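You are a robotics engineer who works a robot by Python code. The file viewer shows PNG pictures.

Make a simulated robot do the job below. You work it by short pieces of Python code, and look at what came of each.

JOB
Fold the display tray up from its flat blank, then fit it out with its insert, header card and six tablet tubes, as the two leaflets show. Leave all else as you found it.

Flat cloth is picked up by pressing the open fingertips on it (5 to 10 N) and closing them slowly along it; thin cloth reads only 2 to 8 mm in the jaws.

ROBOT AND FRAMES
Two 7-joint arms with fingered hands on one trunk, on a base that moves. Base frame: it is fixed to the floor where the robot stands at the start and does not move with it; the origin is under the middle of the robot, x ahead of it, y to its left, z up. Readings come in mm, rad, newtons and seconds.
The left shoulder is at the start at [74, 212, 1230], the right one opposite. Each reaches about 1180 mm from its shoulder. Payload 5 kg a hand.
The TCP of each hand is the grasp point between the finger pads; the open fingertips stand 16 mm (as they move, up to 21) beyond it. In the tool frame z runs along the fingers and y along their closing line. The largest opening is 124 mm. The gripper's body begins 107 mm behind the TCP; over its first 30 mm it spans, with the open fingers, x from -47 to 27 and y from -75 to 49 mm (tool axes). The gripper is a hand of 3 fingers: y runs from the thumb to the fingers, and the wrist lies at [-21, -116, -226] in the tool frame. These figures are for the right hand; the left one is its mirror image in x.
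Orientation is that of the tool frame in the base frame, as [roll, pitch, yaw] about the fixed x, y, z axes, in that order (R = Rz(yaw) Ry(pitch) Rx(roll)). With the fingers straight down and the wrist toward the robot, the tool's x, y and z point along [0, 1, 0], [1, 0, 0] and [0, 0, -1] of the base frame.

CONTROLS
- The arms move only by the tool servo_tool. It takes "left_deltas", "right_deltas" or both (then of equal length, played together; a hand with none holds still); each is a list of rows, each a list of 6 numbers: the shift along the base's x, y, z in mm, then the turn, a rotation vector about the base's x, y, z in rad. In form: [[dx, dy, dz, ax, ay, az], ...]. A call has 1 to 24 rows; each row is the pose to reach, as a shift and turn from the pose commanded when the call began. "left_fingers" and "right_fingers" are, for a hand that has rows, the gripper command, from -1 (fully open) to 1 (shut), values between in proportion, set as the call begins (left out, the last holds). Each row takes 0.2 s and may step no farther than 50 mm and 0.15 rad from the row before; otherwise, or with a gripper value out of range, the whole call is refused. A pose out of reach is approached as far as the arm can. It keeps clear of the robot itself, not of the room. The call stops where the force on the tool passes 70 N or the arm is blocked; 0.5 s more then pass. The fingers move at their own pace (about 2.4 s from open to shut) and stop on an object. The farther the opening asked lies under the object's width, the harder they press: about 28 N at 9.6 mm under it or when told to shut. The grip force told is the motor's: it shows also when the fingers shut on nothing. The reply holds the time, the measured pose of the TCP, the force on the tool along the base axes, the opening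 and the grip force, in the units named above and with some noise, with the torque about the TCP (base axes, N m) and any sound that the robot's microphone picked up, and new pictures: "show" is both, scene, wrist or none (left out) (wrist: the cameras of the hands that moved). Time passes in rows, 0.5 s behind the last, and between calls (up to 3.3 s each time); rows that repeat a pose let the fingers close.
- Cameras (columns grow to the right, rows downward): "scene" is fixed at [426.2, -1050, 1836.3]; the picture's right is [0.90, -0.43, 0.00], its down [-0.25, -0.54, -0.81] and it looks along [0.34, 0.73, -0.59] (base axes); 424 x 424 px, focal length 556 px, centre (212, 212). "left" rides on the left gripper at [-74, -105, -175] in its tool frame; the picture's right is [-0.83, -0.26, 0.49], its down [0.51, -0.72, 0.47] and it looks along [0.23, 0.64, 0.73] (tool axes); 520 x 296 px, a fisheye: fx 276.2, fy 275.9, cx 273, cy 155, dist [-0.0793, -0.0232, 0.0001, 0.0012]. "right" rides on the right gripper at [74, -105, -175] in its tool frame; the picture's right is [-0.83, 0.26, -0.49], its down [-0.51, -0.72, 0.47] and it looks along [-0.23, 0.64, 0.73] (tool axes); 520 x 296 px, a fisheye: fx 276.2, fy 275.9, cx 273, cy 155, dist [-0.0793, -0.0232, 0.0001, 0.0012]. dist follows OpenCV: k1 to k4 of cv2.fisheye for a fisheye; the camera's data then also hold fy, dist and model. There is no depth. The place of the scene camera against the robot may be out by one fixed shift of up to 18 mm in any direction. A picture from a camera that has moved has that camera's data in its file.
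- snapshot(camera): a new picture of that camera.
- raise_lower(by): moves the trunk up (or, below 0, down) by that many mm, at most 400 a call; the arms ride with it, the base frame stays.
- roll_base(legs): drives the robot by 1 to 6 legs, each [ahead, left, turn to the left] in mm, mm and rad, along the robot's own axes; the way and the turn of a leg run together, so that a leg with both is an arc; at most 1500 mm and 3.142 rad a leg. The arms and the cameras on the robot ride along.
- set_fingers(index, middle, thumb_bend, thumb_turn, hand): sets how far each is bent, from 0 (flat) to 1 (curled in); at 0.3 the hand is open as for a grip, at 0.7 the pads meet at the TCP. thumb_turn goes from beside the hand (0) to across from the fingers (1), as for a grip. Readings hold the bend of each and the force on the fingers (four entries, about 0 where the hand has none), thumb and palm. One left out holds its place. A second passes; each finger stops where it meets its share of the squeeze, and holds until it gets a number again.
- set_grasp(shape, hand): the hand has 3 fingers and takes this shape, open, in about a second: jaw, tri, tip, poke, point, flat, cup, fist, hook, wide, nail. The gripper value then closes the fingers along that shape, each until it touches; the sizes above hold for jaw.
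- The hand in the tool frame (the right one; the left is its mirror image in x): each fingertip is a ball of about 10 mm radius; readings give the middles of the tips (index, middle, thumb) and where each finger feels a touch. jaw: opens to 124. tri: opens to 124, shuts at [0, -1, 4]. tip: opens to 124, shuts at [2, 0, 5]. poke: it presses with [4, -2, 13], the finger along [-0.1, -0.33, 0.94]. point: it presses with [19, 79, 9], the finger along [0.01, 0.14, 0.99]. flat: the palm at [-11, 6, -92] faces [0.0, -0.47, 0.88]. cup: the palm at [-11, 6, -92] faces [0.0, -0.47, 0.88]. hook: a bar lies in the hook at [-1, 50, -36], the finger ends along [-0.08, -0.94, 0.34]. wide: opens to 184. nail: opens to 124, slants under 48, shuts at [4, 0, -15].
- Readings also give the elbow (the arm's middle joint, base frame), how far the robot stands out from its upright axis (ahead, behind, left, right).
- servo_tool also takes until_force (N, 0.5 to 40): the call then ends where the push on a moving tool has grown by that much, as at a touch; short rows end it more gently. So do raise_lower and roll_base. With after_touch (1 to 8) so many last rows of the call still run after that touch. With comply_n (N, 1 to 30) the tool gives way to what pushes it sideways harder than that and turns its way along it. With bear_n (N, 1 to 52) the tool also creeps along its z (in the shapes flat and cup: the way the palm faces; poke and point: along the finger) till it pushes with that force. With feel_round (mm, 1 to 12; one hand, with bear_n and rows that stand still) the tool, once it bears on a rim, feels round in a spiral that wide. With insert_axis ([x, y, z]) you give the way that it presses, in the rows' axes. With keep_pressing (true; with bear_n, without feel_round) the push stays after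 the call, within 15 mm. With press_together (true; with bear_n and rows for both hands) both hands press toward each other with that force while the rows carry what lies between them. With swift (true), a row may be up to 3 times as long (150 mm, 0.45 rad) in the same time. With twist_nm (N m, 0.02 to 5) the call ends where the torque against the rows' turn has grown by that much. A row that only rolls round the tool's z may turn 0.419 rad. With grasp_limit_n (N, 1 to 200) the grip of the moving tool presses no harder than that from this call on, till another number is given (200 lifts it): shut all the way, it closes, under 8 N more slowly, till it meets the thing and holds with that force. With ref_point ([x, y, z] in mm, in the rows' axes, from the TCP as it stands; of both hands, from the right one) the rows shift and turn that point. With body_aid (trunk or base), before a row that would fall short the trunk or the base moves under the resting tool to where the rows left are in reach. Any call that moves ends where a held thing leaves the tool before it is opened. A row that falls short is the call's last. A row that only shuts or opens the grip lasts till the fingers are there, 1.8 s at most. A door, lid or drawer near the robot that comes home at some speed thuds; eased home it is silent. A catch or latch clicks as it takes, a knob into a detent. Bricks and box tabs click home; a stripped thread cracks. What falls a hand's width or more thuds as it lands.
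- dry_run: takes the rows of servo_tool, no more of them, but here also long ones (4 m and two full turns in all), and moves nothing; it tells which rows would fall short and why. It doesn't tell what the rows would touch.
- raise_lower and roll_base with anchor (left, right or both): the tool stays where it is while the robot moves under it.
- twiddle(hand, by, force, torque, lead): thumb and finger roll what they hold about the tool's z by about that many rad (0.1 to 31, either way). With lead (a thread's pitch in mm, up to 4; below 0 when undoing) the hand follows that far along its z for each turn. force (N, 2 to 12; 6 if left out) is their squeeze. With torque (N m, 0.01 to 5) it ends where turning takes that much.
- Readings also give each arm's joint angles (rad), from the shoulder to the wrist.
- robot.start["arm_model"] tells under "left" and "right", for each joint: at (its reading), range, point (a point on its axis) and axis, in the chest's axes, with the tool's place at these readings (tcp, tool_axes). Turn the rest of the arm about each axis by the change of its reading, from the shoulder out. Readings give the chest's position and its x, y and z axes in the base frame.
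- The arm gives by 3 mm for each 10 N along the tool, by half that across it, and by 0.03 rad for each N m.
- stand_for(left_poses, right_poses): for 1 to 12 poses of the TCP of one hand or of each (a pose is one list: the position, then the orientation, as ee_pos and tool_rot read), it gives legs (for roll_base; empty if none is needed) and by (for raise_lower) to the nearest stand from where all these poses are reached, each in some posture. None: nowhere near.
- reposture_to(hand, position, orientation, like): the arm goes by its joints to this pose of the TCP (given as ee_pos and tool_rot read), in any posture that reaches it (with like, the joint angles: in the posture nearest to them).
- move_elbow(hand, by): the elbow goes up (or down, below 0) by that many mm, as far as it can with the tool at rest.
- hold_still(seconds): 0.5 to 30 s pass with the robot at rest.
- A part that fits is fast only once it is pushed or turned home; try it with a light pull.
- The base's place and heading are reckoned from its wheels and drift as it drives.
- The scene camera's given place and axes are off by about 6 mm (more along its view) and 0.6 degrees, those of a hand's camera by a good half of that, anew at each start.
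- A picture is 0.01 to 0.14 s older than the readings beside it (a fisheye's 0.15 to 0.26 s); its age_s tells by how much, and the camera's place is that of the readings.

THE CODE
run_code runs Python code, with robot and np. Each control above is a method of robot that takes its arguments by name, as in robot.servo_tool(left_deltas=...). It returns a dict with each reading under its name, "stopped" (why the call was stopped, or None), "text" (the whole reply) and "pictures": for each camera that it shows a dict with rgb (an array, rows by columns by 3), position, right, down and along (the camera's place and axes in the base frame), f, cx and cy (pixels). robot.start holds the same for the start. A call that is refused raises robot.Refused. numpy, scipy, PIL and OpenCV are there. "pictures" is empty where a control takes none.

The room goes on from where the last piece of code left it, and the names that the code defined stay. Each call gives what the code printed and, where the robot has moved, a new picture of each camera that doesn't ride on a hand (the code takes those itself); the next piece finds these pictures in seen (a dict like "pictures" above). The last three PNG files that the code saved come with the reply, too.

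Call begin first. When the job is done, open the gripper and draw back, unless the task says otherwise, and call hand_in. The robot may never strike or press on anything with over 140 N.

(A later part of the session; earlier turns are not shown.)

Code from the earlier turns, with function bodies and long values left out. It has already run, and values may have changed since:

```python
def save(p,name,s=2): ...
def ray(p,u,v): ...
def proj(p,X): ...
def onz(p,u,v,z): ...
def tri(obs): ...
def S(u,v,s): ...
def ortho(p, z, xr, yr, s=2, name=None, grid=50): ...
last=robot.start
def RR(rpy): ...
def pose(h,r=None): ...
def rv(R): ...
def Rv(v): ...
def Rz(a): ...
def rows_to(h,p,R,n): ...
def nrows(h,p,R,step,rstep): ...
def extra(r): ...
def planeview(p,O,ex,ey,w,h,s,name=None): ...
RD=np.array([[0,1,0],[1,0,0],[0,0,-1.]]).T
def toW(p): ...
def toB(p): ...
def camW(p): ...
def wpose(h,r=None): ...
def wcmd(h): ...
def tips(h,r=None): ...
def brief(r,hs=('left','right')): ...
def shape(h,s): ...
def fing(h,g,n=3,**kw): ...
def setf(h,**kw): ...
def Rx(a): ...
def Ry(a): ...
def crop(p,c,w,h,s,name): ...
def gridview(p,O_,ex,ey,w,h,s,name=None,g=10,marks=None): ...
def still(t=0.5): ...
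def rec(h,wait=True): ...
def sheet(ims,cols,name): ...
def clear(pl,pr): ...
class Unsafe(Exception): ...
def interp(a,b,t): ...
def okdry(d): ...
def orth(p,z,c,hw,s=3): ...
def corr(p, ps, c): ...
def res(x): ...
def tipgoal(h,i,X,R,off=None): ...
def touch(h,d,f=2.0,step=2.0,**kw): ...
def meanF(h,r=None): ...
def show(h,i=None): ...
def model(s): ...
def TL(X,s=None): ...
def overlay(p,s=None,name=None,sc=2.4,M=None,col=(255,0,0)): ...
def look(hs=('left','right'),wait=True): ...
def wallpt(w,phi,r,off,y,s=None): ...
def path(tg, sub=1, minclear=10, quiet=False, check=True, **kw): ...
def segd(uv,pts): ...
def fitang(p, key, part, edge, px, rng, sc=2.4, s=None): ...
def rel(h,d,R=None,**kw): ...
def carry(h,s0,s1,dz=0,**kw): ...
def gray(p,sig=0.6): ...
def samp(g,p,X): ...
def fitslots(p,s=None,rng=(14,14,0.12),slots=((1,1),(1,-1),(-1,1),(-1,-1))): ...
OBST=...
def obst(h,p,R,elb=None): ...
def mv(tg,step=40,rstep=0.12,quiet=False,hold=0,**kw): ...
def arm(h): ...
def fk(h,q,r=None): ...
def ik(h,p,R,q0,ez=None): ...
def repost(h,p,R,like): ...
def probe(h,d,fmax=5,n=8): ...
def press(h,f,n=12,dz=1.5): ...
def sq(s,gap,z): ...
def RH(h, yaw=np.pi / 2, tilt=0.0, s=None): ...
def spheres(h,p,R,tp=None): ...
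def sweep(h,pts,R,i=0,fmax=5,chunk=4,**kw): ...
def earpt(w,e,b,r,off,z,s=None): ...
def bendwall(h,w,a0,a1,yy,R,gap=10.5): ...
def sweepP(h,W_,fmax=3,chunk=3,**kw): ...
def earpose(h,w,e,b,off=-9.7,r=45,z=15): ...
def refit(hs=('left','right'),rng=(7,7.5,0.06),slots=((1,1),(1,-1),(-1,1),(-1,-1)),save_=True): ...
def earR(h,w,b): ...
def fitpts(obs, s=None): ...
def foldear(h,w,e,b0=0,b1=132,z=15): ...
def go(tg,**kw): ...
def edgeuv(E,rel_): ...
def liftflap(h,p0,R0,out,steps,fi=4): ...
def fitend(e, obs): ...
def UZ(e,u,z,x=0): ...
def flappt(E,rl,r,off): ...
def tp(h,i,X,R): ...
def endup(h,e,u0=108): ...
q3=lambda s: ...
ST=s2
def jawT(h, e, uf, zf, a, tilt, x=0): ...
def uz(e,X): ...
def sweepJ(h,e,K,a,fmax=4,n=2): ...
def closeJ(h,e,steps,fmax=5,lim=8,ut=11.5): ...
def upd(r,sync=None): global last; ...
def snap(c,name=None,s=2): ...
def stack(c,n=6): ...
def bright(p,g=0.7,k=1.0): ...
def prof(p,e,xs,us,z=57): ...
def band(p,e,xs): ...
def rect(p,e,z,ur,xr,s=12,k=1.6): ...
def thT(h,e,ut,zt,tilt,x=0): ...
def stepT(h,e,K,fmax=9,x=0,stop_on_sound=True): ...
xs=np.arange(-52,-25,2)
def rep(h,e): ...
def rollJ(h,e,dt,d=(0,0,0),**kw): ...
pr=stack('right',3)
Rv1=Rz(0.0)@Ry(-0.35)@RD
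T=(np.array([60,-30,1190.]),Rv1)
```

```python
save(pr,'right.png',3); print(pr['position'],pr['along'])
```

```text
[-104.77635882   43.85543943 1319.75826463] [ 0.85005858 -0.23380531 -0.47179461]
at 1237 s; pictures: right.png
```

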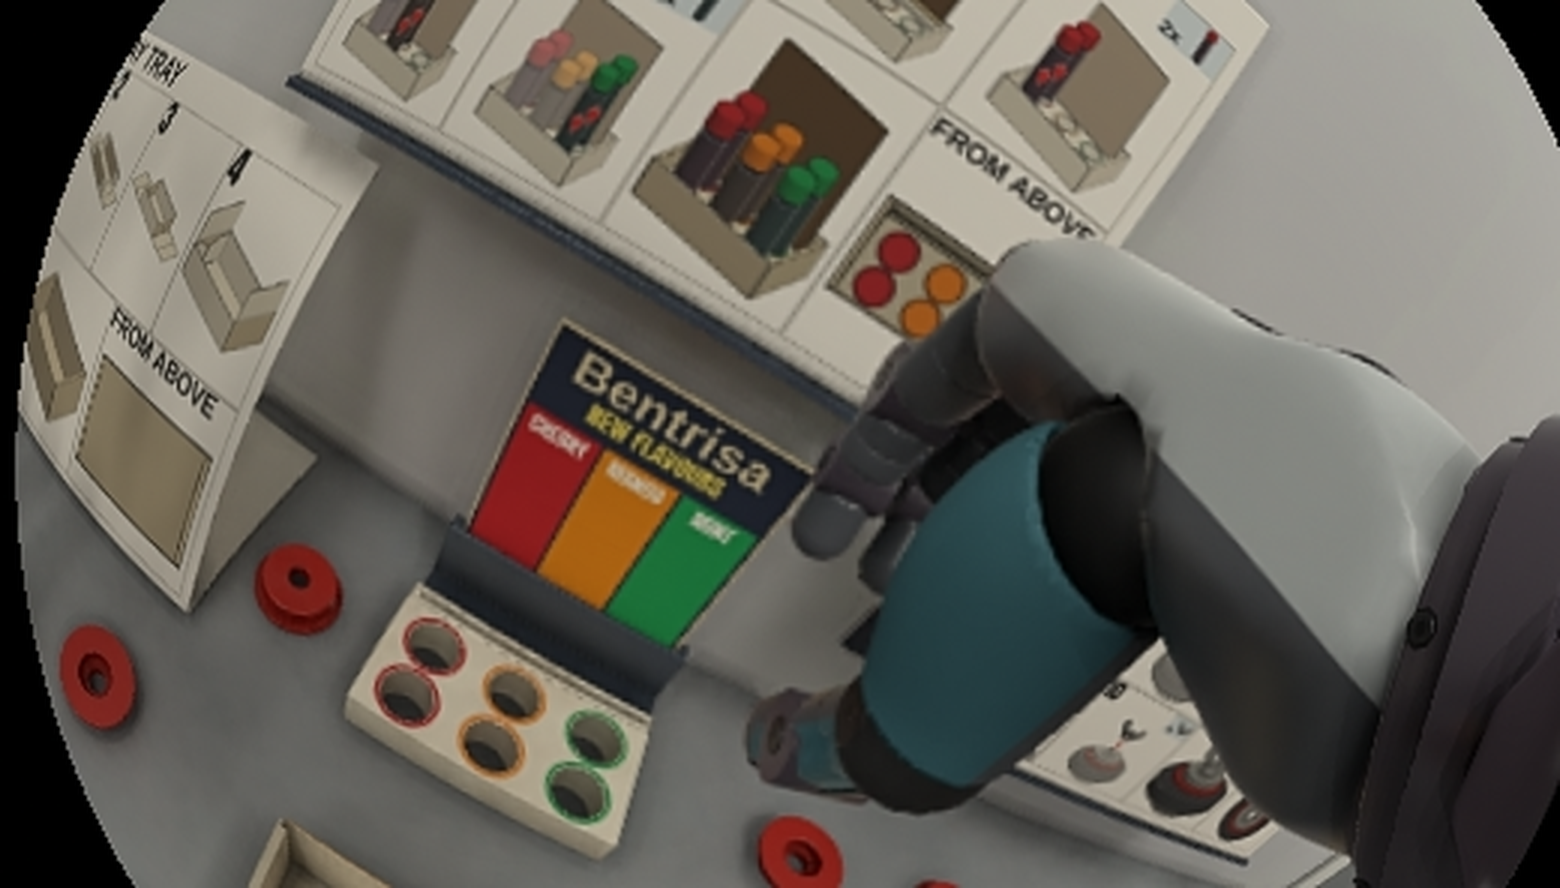

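```python
VIEWS=[pr]
T=(np.array([95,-70,1290.]),Rz(0.1)@Ry(-0.72)@RD); print(obst('right',*T),clear(wcmd('left'),T))
go({'right':T},quiet=True,step=20); arm('right'); still()
pr=stack('right',6); save(pr,'right.png',3); print(pr['position'],pr['along'])
planeview(pr,[325,340,1450],[0,-1,0],np.array([-0.26,0,-0.966]),480,360,3,'c.png');
```

```text
(95.37545166418525, 'tip1', 'shelf') (np.float64(286.93048698549796), 'mcp1', 'cam')
right [2.231, 0.791, -1.543, 2.004, 0.482, -1.161, 1.37] [-319. -516. 1333.] (95.3754516641853, 'tip1', 'shelf')
[-111.92321874  -16.18562893 1354.14986433] [ 0.98085088 -0.14212674 -0.13303742]
at 1239 s; pictures: scene, right.png, c.png
```

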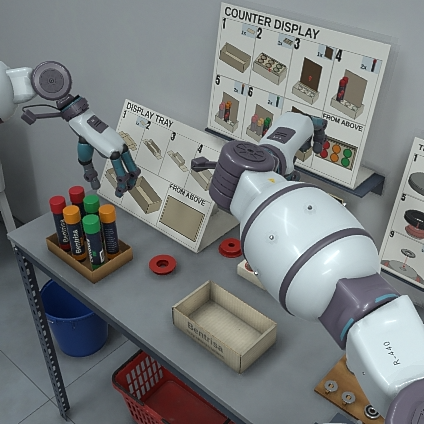

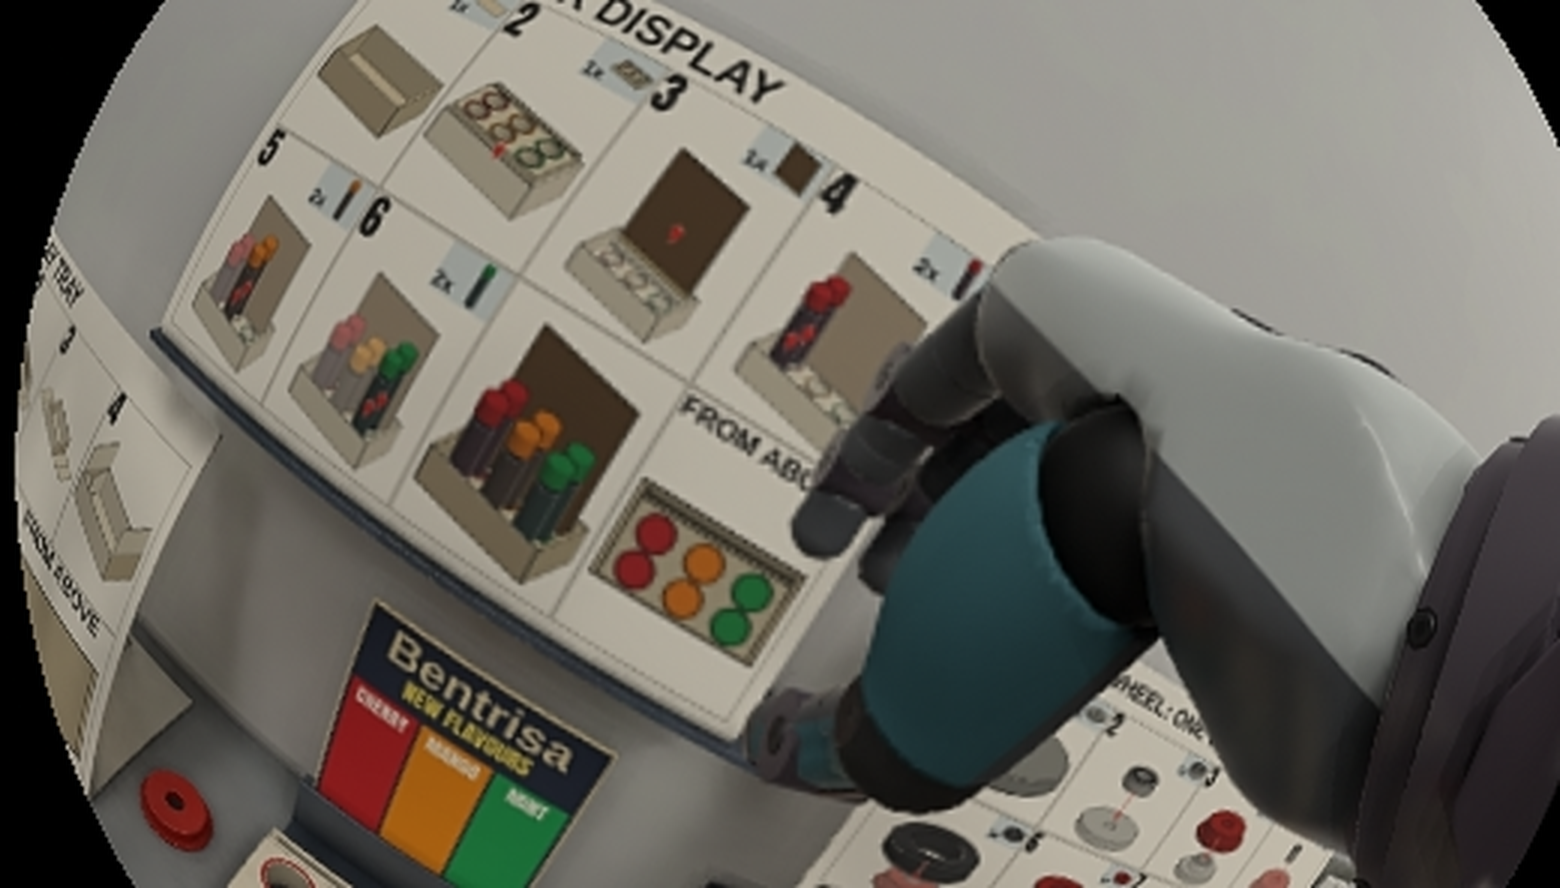

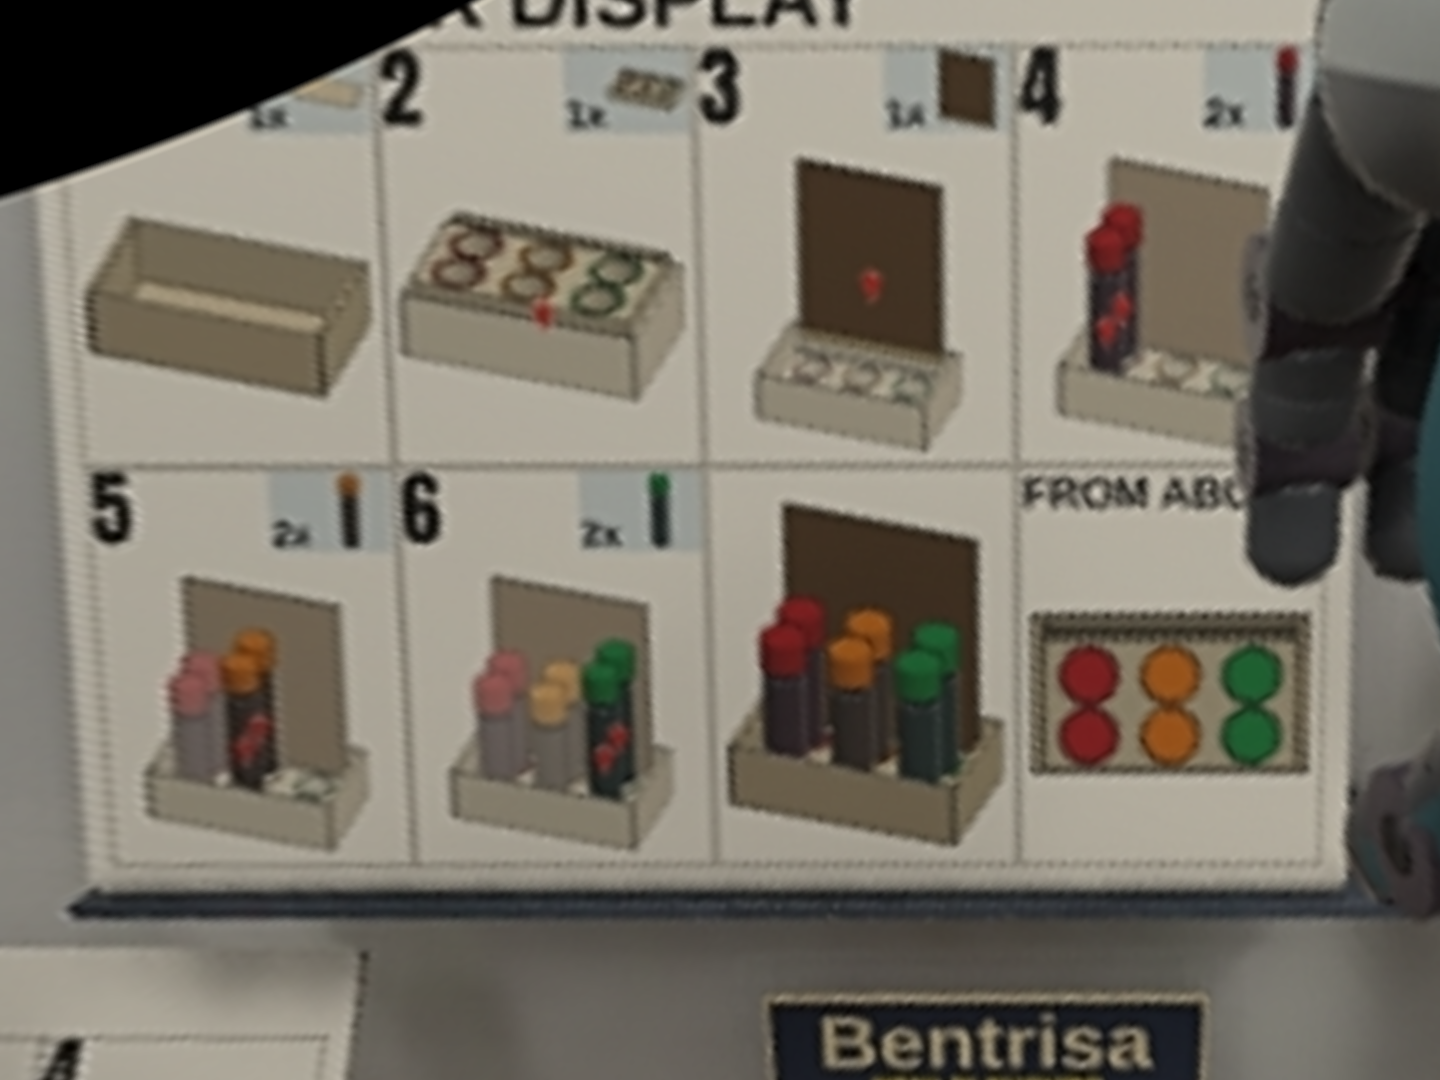

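```python
VIEWS.append(pr)
go({'right':(np.array([40,-70,1150.]),RD)},quiet=True,step=20)
for i,T in enumerate([(np.array([140,-110,1020.]),RD),(np.array([170,-60,990.]),Ry(0.25)@RD)]):
    print(obst('right',*T)); go({'right':T},quiet=True,step=15); still(); arm('right')
    pr=stack('right',6); VIEWS.append(pr); save(pr,['c.png','d.png'][i],3); print(pr['position'].round())
```

```text
(31.466483264210538, 'mcp1', 'shelf')
right [2.026, 0.653, -1.593, 1.58, 1.028, -1.185, 1.042] [-273. -462. 1255.] (31.466483264210638, 'mcp1', 'shelf')
[  30.  -35. 1200.]
(15.23099678514005, 'kn', 'shelf')
right [1.995, 0.435, -1.573, 1.225, 1.262, -1.278, 0.836] [-222. -369. 1241.] (15.230996785140071, 'kn', 'shelf')
[ 108.   15. 1191.]
at 1247 s; pictures: scene, c.png, d.png
```

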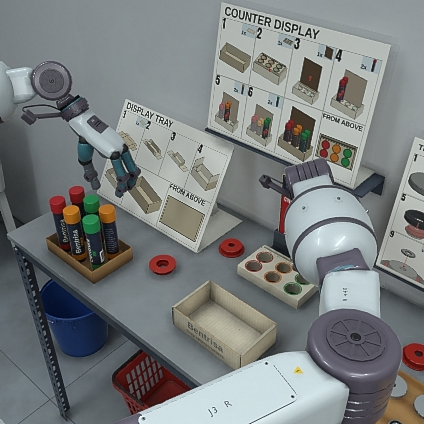

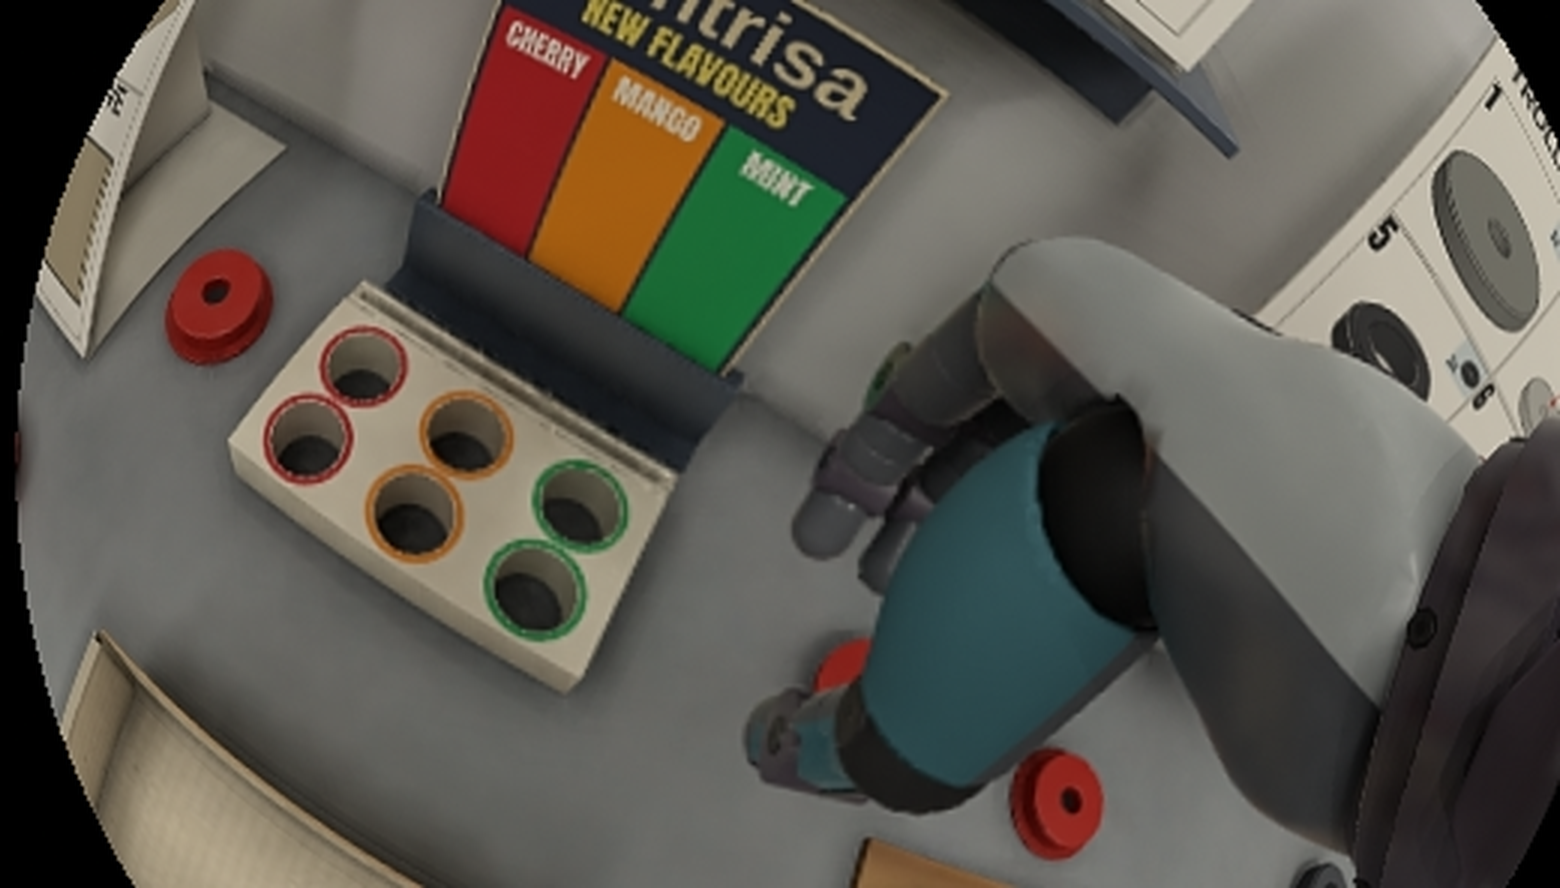

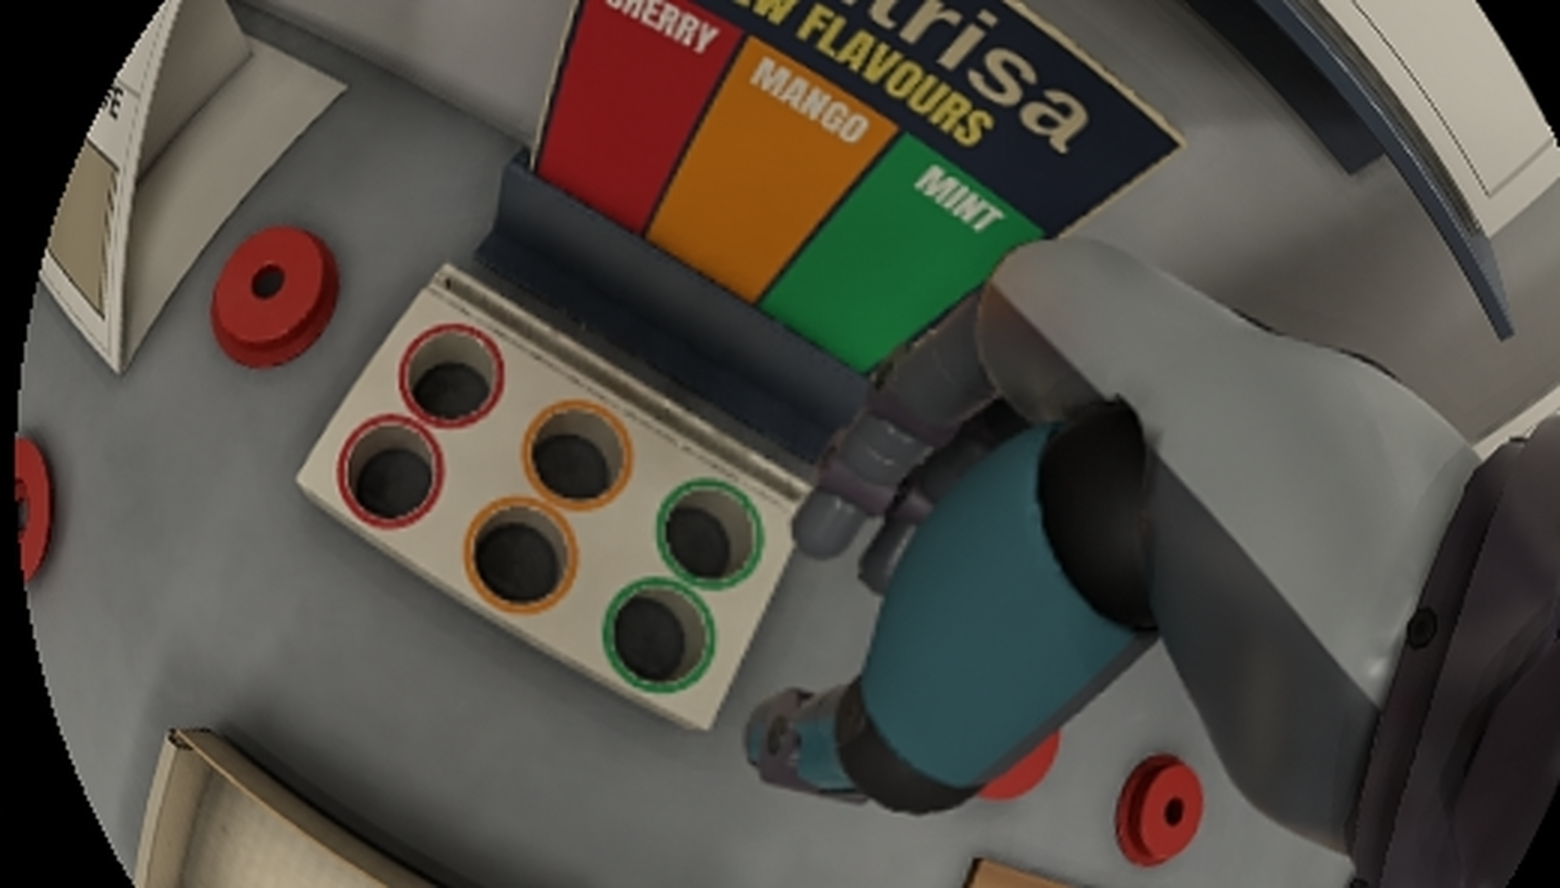

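```python
V0,V1,V2,V3=VIEWS
def tr3(*obs): return tri([(p,*S(u,v,3)) for p,(u,v) in obs])
F_={'NL':[(V0,(347,702)),(V2,(229,441)),(V3,(297,482))],'NR':[(V0,(612,845)),(V2,(578,678)),(V3,(710,728))],'FL':[(V0,(422,586)),(V2,(364,281)),(V3,(446,263))],'FR':[(V0,(652,718)),(V2,(680,472))],
'rb':[(V0,(434,650)),(V2,(364,366)),(V3,(451,375))],'rf':[(V0,(408,694)),(V2,(309,439)),(V3,(391,471))],'ob':[(V0,(514,694)),(V2,(466,433)),(V3,(578,455))],'of':[(V0,(492,745)),(V2,(414,513)),(V3,(521,555))],'gb':[(V0,(596,739)),(V2,(580,505)),(V3,(710,533))],'gf':[(V0,(579,792)),(V2,(535,590)),(V3,(659,635))],
'hTR':[(V1,(617,753)),(V2,(948,95)),(V3,(1186,143))],'hTL':[(V0,(564,320)),(V1,(376,601))],'hBL':[(V0,(466,531)),(V2,(437,202)),(V3,(531,168))],'hBR':[(V0,(673,647)),(V2,(722,372))],'shelfR':[(V2,(1233,157)),(V3,(1507,338))]}
for k,v in F_.items():
    try: print(k,tr3(*v))
    except Exception as e: print(k,e)
```

```text
NL (array([139.1, 112.7, 887.2]), array([4. , 2.5, 1.6]))
NR (array([140.6, -71.4, 885.8]), array([0.6, 1.1, 1. ]))
FL (array([243.4, 108.5, 897.1]), array([2.9, 0.3, 2.7]))
FR (array([245.1, -71. , 895.5]), array([2.1, 2.1]))
rb (array([208.4,  80.3, 889.9]), array([3. , 1.2, 1.8]))
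rf (array([163.4,  79.8, 892.7]), array([1. , 0.2, 1.2]))
ob (array([207.7,  20.7, 892.6]), array([1.6, 0.7, 0.9]))
of (array([162.9,  20.6, 892.7]), array([1.5, 0.4, 1.1]))
gb (array([208.6, -39.1, 890.4]), array([1.8, 0.8, 1. ]))
gf (array([163.1, -39.2, 891.1]), array([2. , 0.6, 1.4]))
hTR (array([ 299.6,  -67.9, 1091.7]), array([1.4, 1.2, 0.2]))
hTL (array([ 294.8,  100.4, 1091.6]), array([0.6, 0.6]))
hBL (array([288.2, 100. , 919.9]), array([2.7, 0.7, 2. ]))
hBR (array([281. , -62.4, 929.4]), array([1., 1.]))
shelfR (array([ 246.2, -131.7, 1157.7]), array([0.6, 0.6]))
at 1247 s; pictures: none, as the robot has not moved
```

```python
ortho(V3,892,(125,265),(-85,125),s=6,name='c.png',grid=20)
go({'right':(np.array([110,-60,1010.]),RD)},quiet=True,step=15)
shape('right','tip'); still(1.0); print(last['right_fingertips'],last['right_gripper_width'])
for g in (-0.6,-0.3,0.0,0.4,0.7):
    fing('right',g,n=4); print(g,last['right_fingertips'],last['right_gripper_width'])
go({'left':(np.array([20,260,1060.]),Rz(-1.0)@RD)},quiet=True,step=15); arm('left'); still()
pl=stack('left',5); save(pl,'left.png',3); VL0=pl
```

```text
[[1.1, 71.8, 3.9], [-13.3, -4.7, -56.9], [0.4, -72.9, 1.8]] 109.9
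-0.6 [[0.2, 58.8, 5.2], [-12.4, -5.6, -56.5], [0.2, -60.5, 4.5]] 97.3
-0.3 [[0.7, 49.2, 5.1], [-13.6, -3.8, -55.4], [-0.1, -51.2, 2.2]] 79.3
0.0 [[0.2, 41.2, 4.5], [-13.0, -4.2, -57.3], [1.1, -41.7, 3.6]] 62.2
0.4 [[1.3, 28.4, 4.8], [-12.5, -5.1, -56.4], [0.1, -29.8, 3.3]] 37.6
0.7 [[2.0, 18.8, 5.2], [-11.7, -4.3, -57.0], [0.2, -19.9, 2.7]] 20.6
left [2.293, 1.004, -1.881, 1.691, 1.969, -0.88, -0.445] [-396.  609. 1324.] (71.48524370838874, 'tip2', 'tubes')
at 1262 s; pictures: scene, c.png, left.png
```

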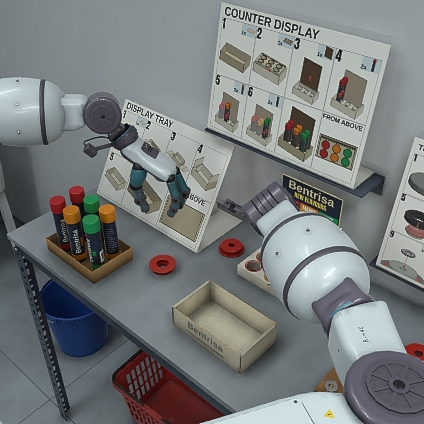

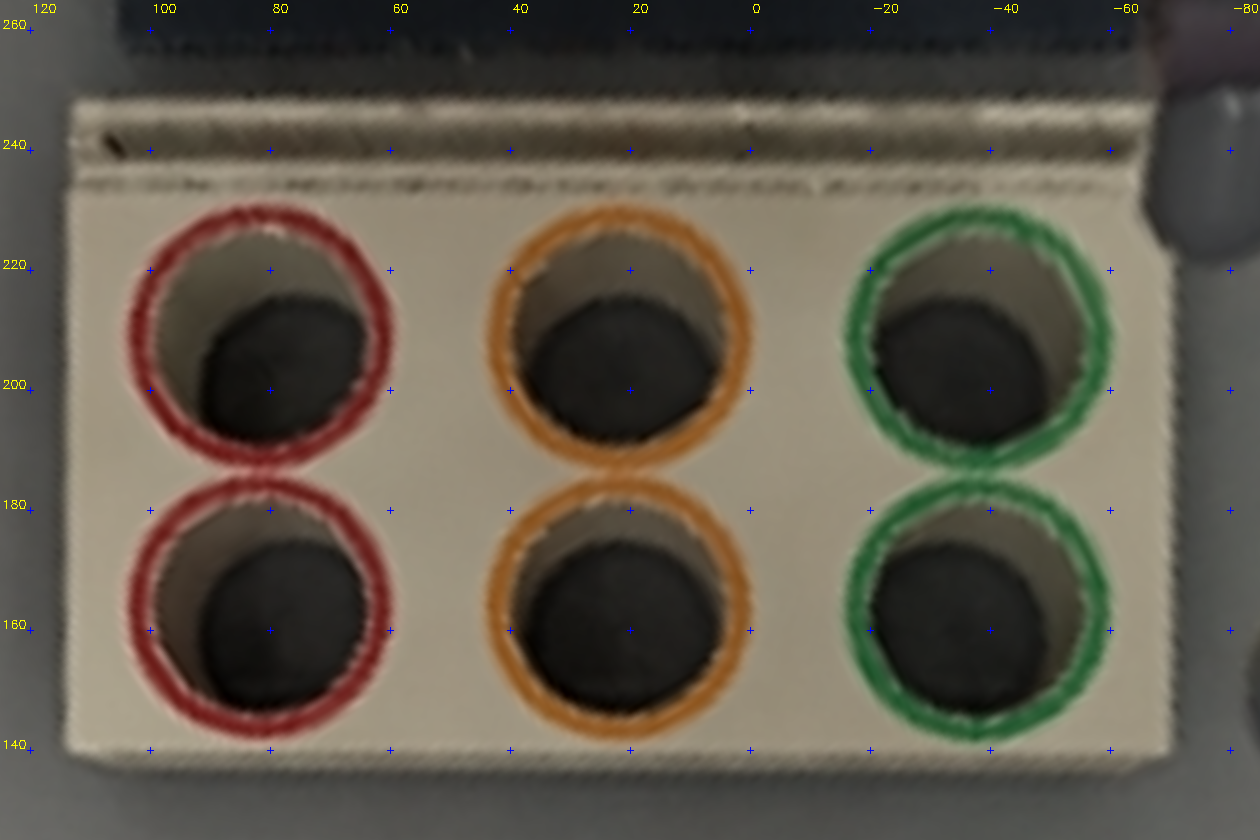

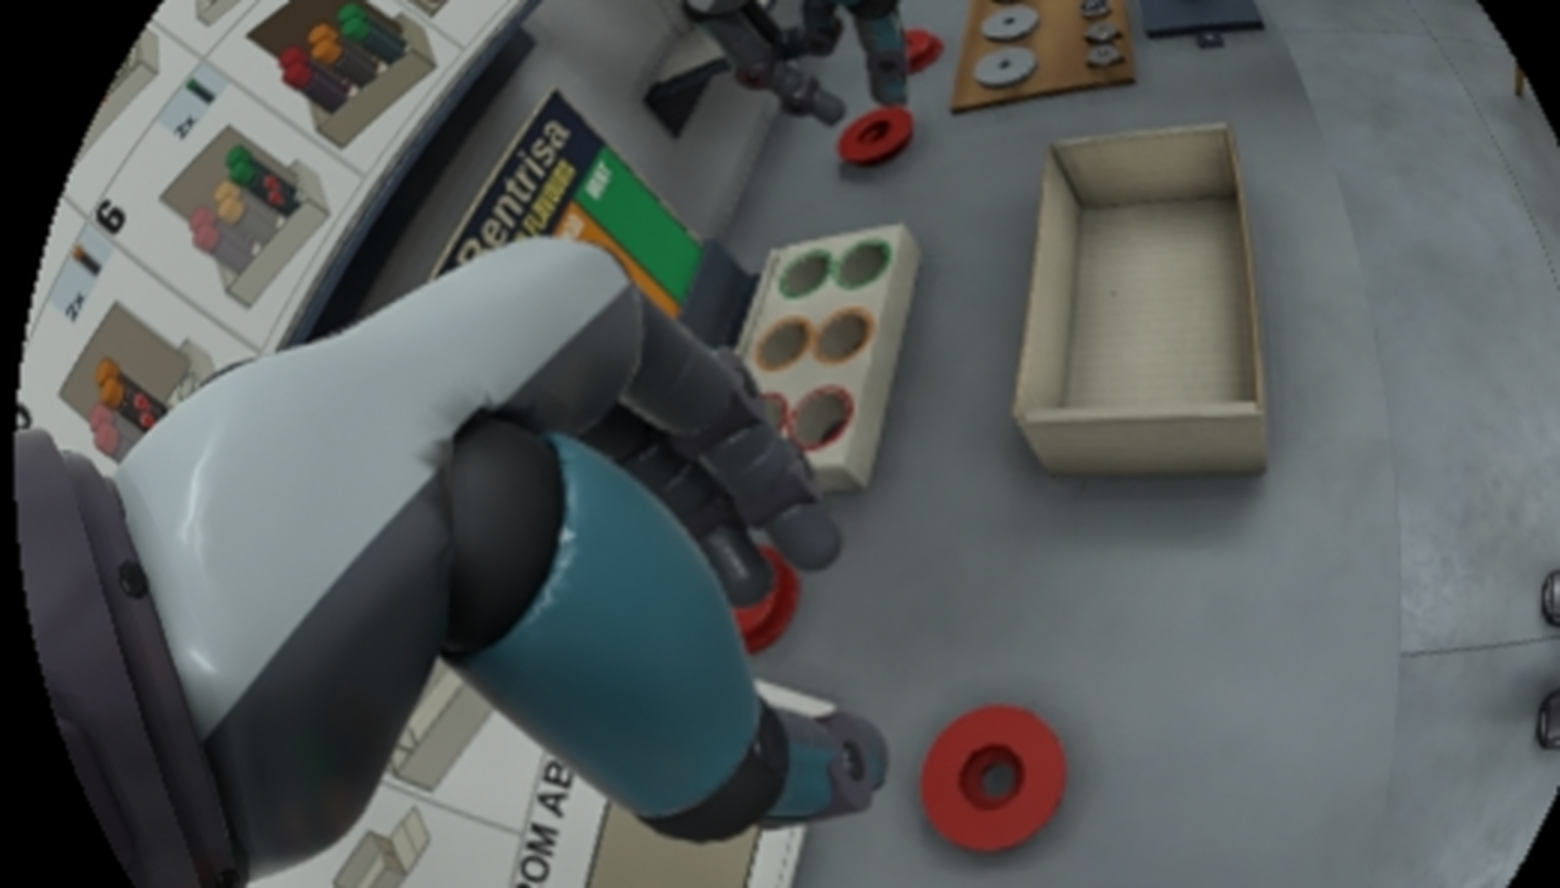

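```python
for k,uv in {'gb':(806,274),'gf':(863,264),'ob':(783,343),'of':(843,335),'rf':(821,417),'NR':(903,225),'NL':(848,468)}.items():
    print(k,tr3(F_[k][-1],(VL0,uv)))
print('hTR',tr3(*F_['hTR'][1:],(VL0,(556,90))))
print('bottom',onz(VL0,*S(863,488,3),860).round(1),onz(VL0,*S(920,256,3),860).round(1))
ortho(VL0,917,(-105,45),(-105,125),s=5,name='c.png',grid=20)
ortho(VL0,862,(-105,45),(-105,125),s=5,name='d.png',grid=20); print(VL0['position'])
```

```text
gb (array([210.9, -39.5, 884.3]), array([0.3, 0.3]))
gf (array([164.7, -39.1, 884.6]), array([0.1, 0.1]))
ob (array([210.4,  21.4, 885.8]), array([0.2, 0.2]))
of (array([164.6,  21.5, 885.7]), array([0.3, 0.3]))
rf (array([164.6,  82. , 886.1]), array([0.7, 0.7]))
NR (array([141.8, -73.1, 882.3]), array([0.4, 0.4]))
NL (array([139.7, 115.1, 882.7]), array([0.9, 0.9]))
hTR (array([ 300.4,  -67.7, 1088.9]), array([2.7, 2.1, 4.6]))
bottom [140.7 115.8 860. ] [137.6 -62.4 860. ]
[ -98.37227783  306.83061785 1230.37737728]
at 1262 s; pictures: c.png, d.png
```

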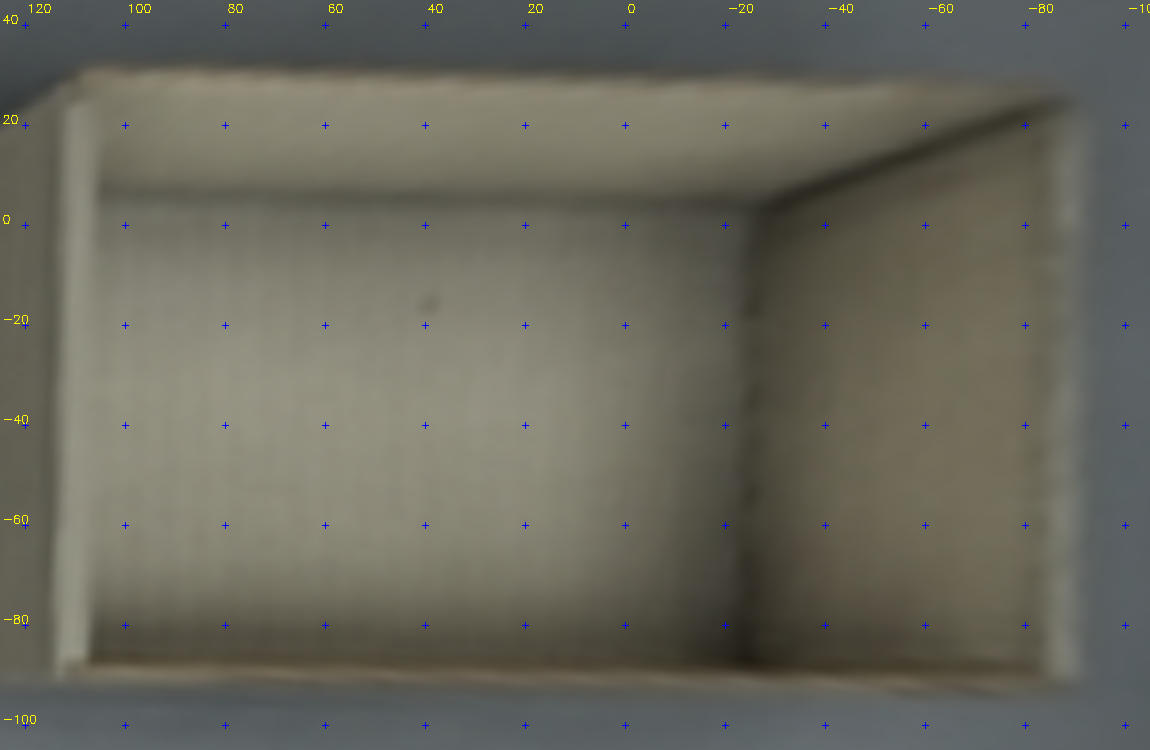

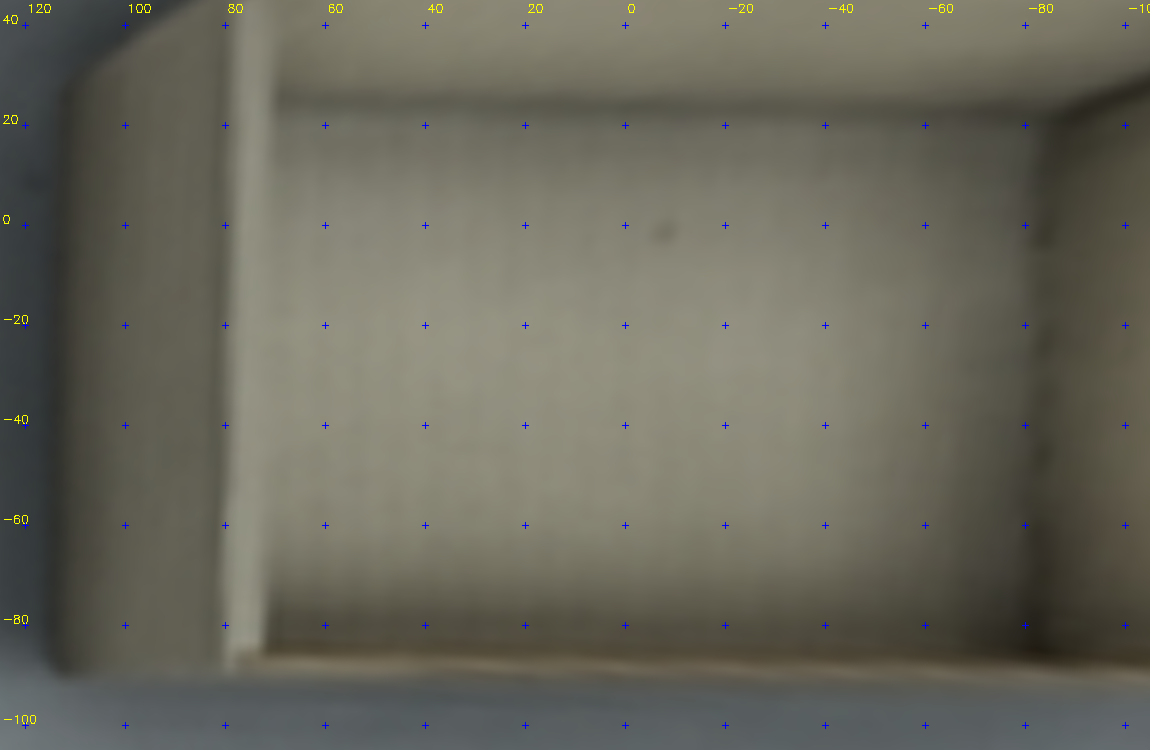

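```python
ST.update(x=-30.3,y=9.8,yaw=-0.017)
OBST['shelf']=([243,-135,1140],[350,345,1450]); OBST['header']=([283,-72,860],[330,105,1093])
INS=dict(x=186.2,y=21.7,z=891.7,yaw=0.0)   # web centre on the top face
def insmodel(I,R=None):
    R=Rz(I['yaw']) if R is None else R; c=np.array([I['x'],I['y'],I['z']]); M={}
    box=np.array([[-46.2,92,0],[62.3,92,0],[62.3,-92,0],[-46.2,-92,0]])
    M['top']=box; M['bot']=box+[0,0,-31.7]
    a=np.linspace(0,2*np.pi,16,endpoint=False)
    for i,x in enumerate((-22.55,22.55)):
        for j,y in enumerate((59.8,0,-59.8)): M['h%d%d'%(i,j)]=np.c_[x+20.2*np.cos(a),y+20.2*np.sin(a),0*a]
    return {k:v@R.T+c for k,v in M.items()}
fing('right',0.78,n=3,grasp_limit_n=12); print(last['right_fingertips'])
go({'right':(np.array([186.2,21.2,960.]),RD)},quiet=True,step=12)
go({'right':(np.array([186.2,21.2,918.]),RD)},quiet=True,step=8); still(); brief(last,['right']); arm('right')
overlay(stack('right',3),name='right.png',M=insmodel(INS)); overlay(stack('left',3),name='left.png',M=insmodel(INS));
```

```text
[[2.2, 15.1, 5.3], [-12.6, -5.9, -57.7], [-0.3, -18.0, 4.1]]
t=1268.6 stop=None
 r p=[186.7, 21.1, 917.1] F=[0.2, -0.4, 0.2] T=[0.0, 0.0, 0.01] w=11.1 g=0.0 ff=[0.0, 0.1, 0.0, 0.1, 0.0, 0.0] tips=[[201.8, 23.2, 911.8], [180.6, 8.6, 974.8], [168.7, 20.9, 913.0]]
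right [1.909, 0.358, -1.644, 1.295, 0.918, -1.098, 1.133] [-215. -332. 1204.] (34.80000000000001, 'mcp1', 'header')
at 1269 s; pictures: scene, right.png, left.png
```

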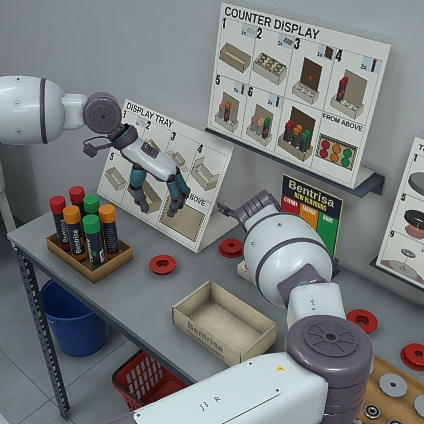

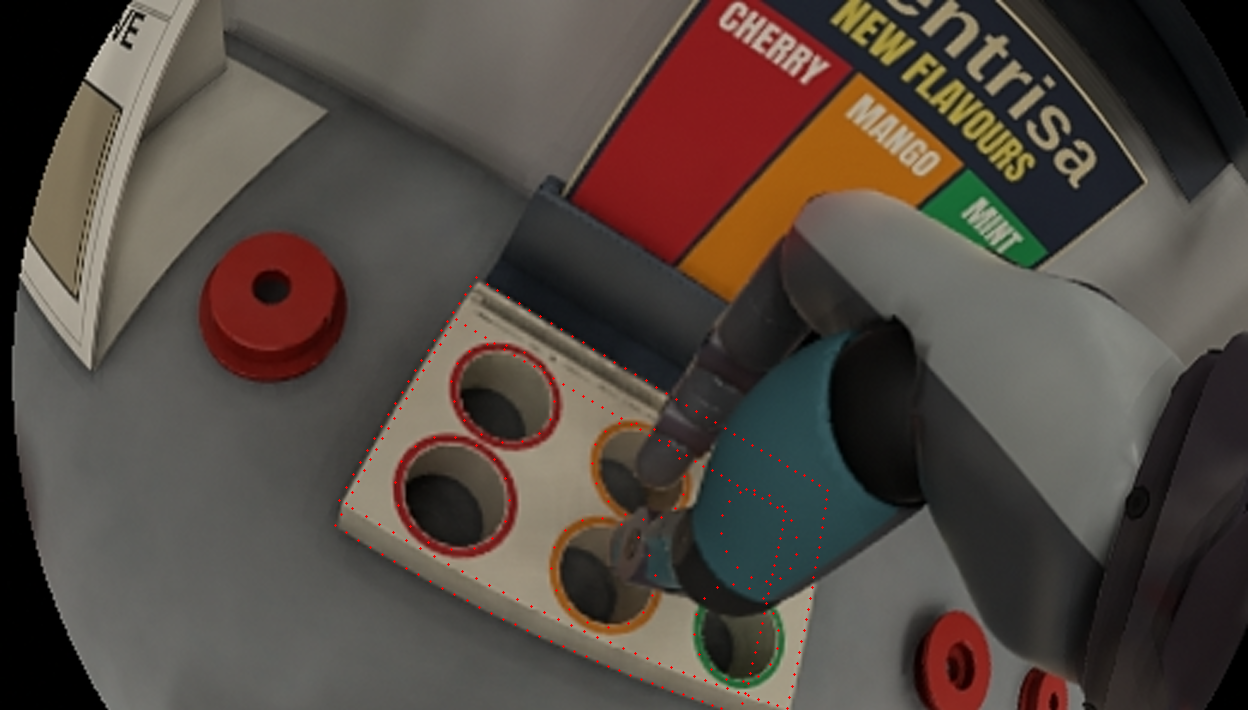

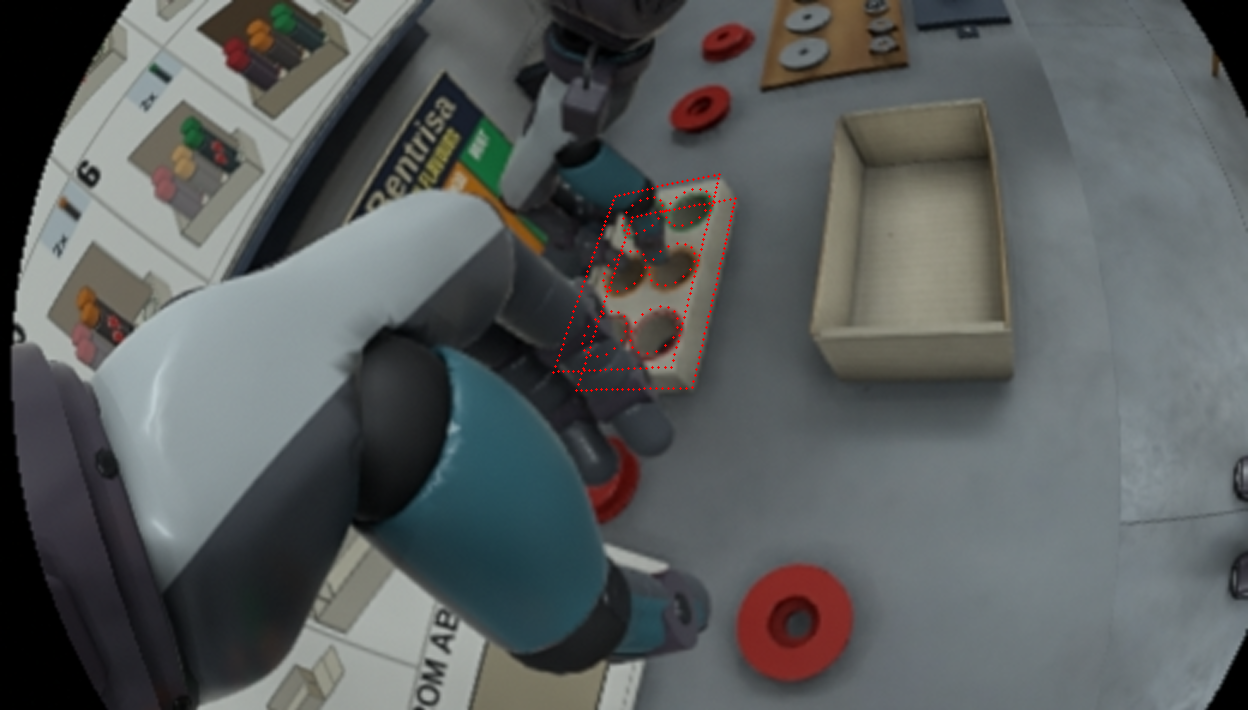

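```python
Ri=Rz(-0.07)@RD
go({'right':(np.array([187.2,20.9,906.]),Ri)},quiet=True,step=5)
r=go({'right':(np.array([187.2,20.9,888.5]),Ri)},quiet=True,step=3,until_force=2); brief(r,['right']); print(last.get('right_touch'))
if wpose('right')[0][2]<893:
    fing('right',1.0,n=6,grasp_limit_n=14); still(); print(meanF('right').round(1),last['right_finger forces'],last['right_gripper_width'],last.get('right_touch'))
overlay(stack('right',3),name='right.png',M=insmodel(INS));
```

```text
t=1271.2 stop=None
 r p=[186.7, 21.0, 889.3] F=[0.6, -0.0, -1.0] T=[-0.03, 0.03, 0.0] w=11.1 g=0.2 ff=[0.0, 0.0, 0.1, 0.0, 0.0, 0.0] tips=[[201.9, 22.2, 884.1], [179.7, 8.8, 947.0], [168.7, 21.9, 885.1]]
None
[-0.3  0.5 -0.3] [13.0, 0.1, 0.1, 0.1, 13.1, 0.0] 3.6 [[2.9, 3.7, 5.3], None, [0.7, -4.1, 2.6]]
at 1274 s; pictures: scene, right.png
```

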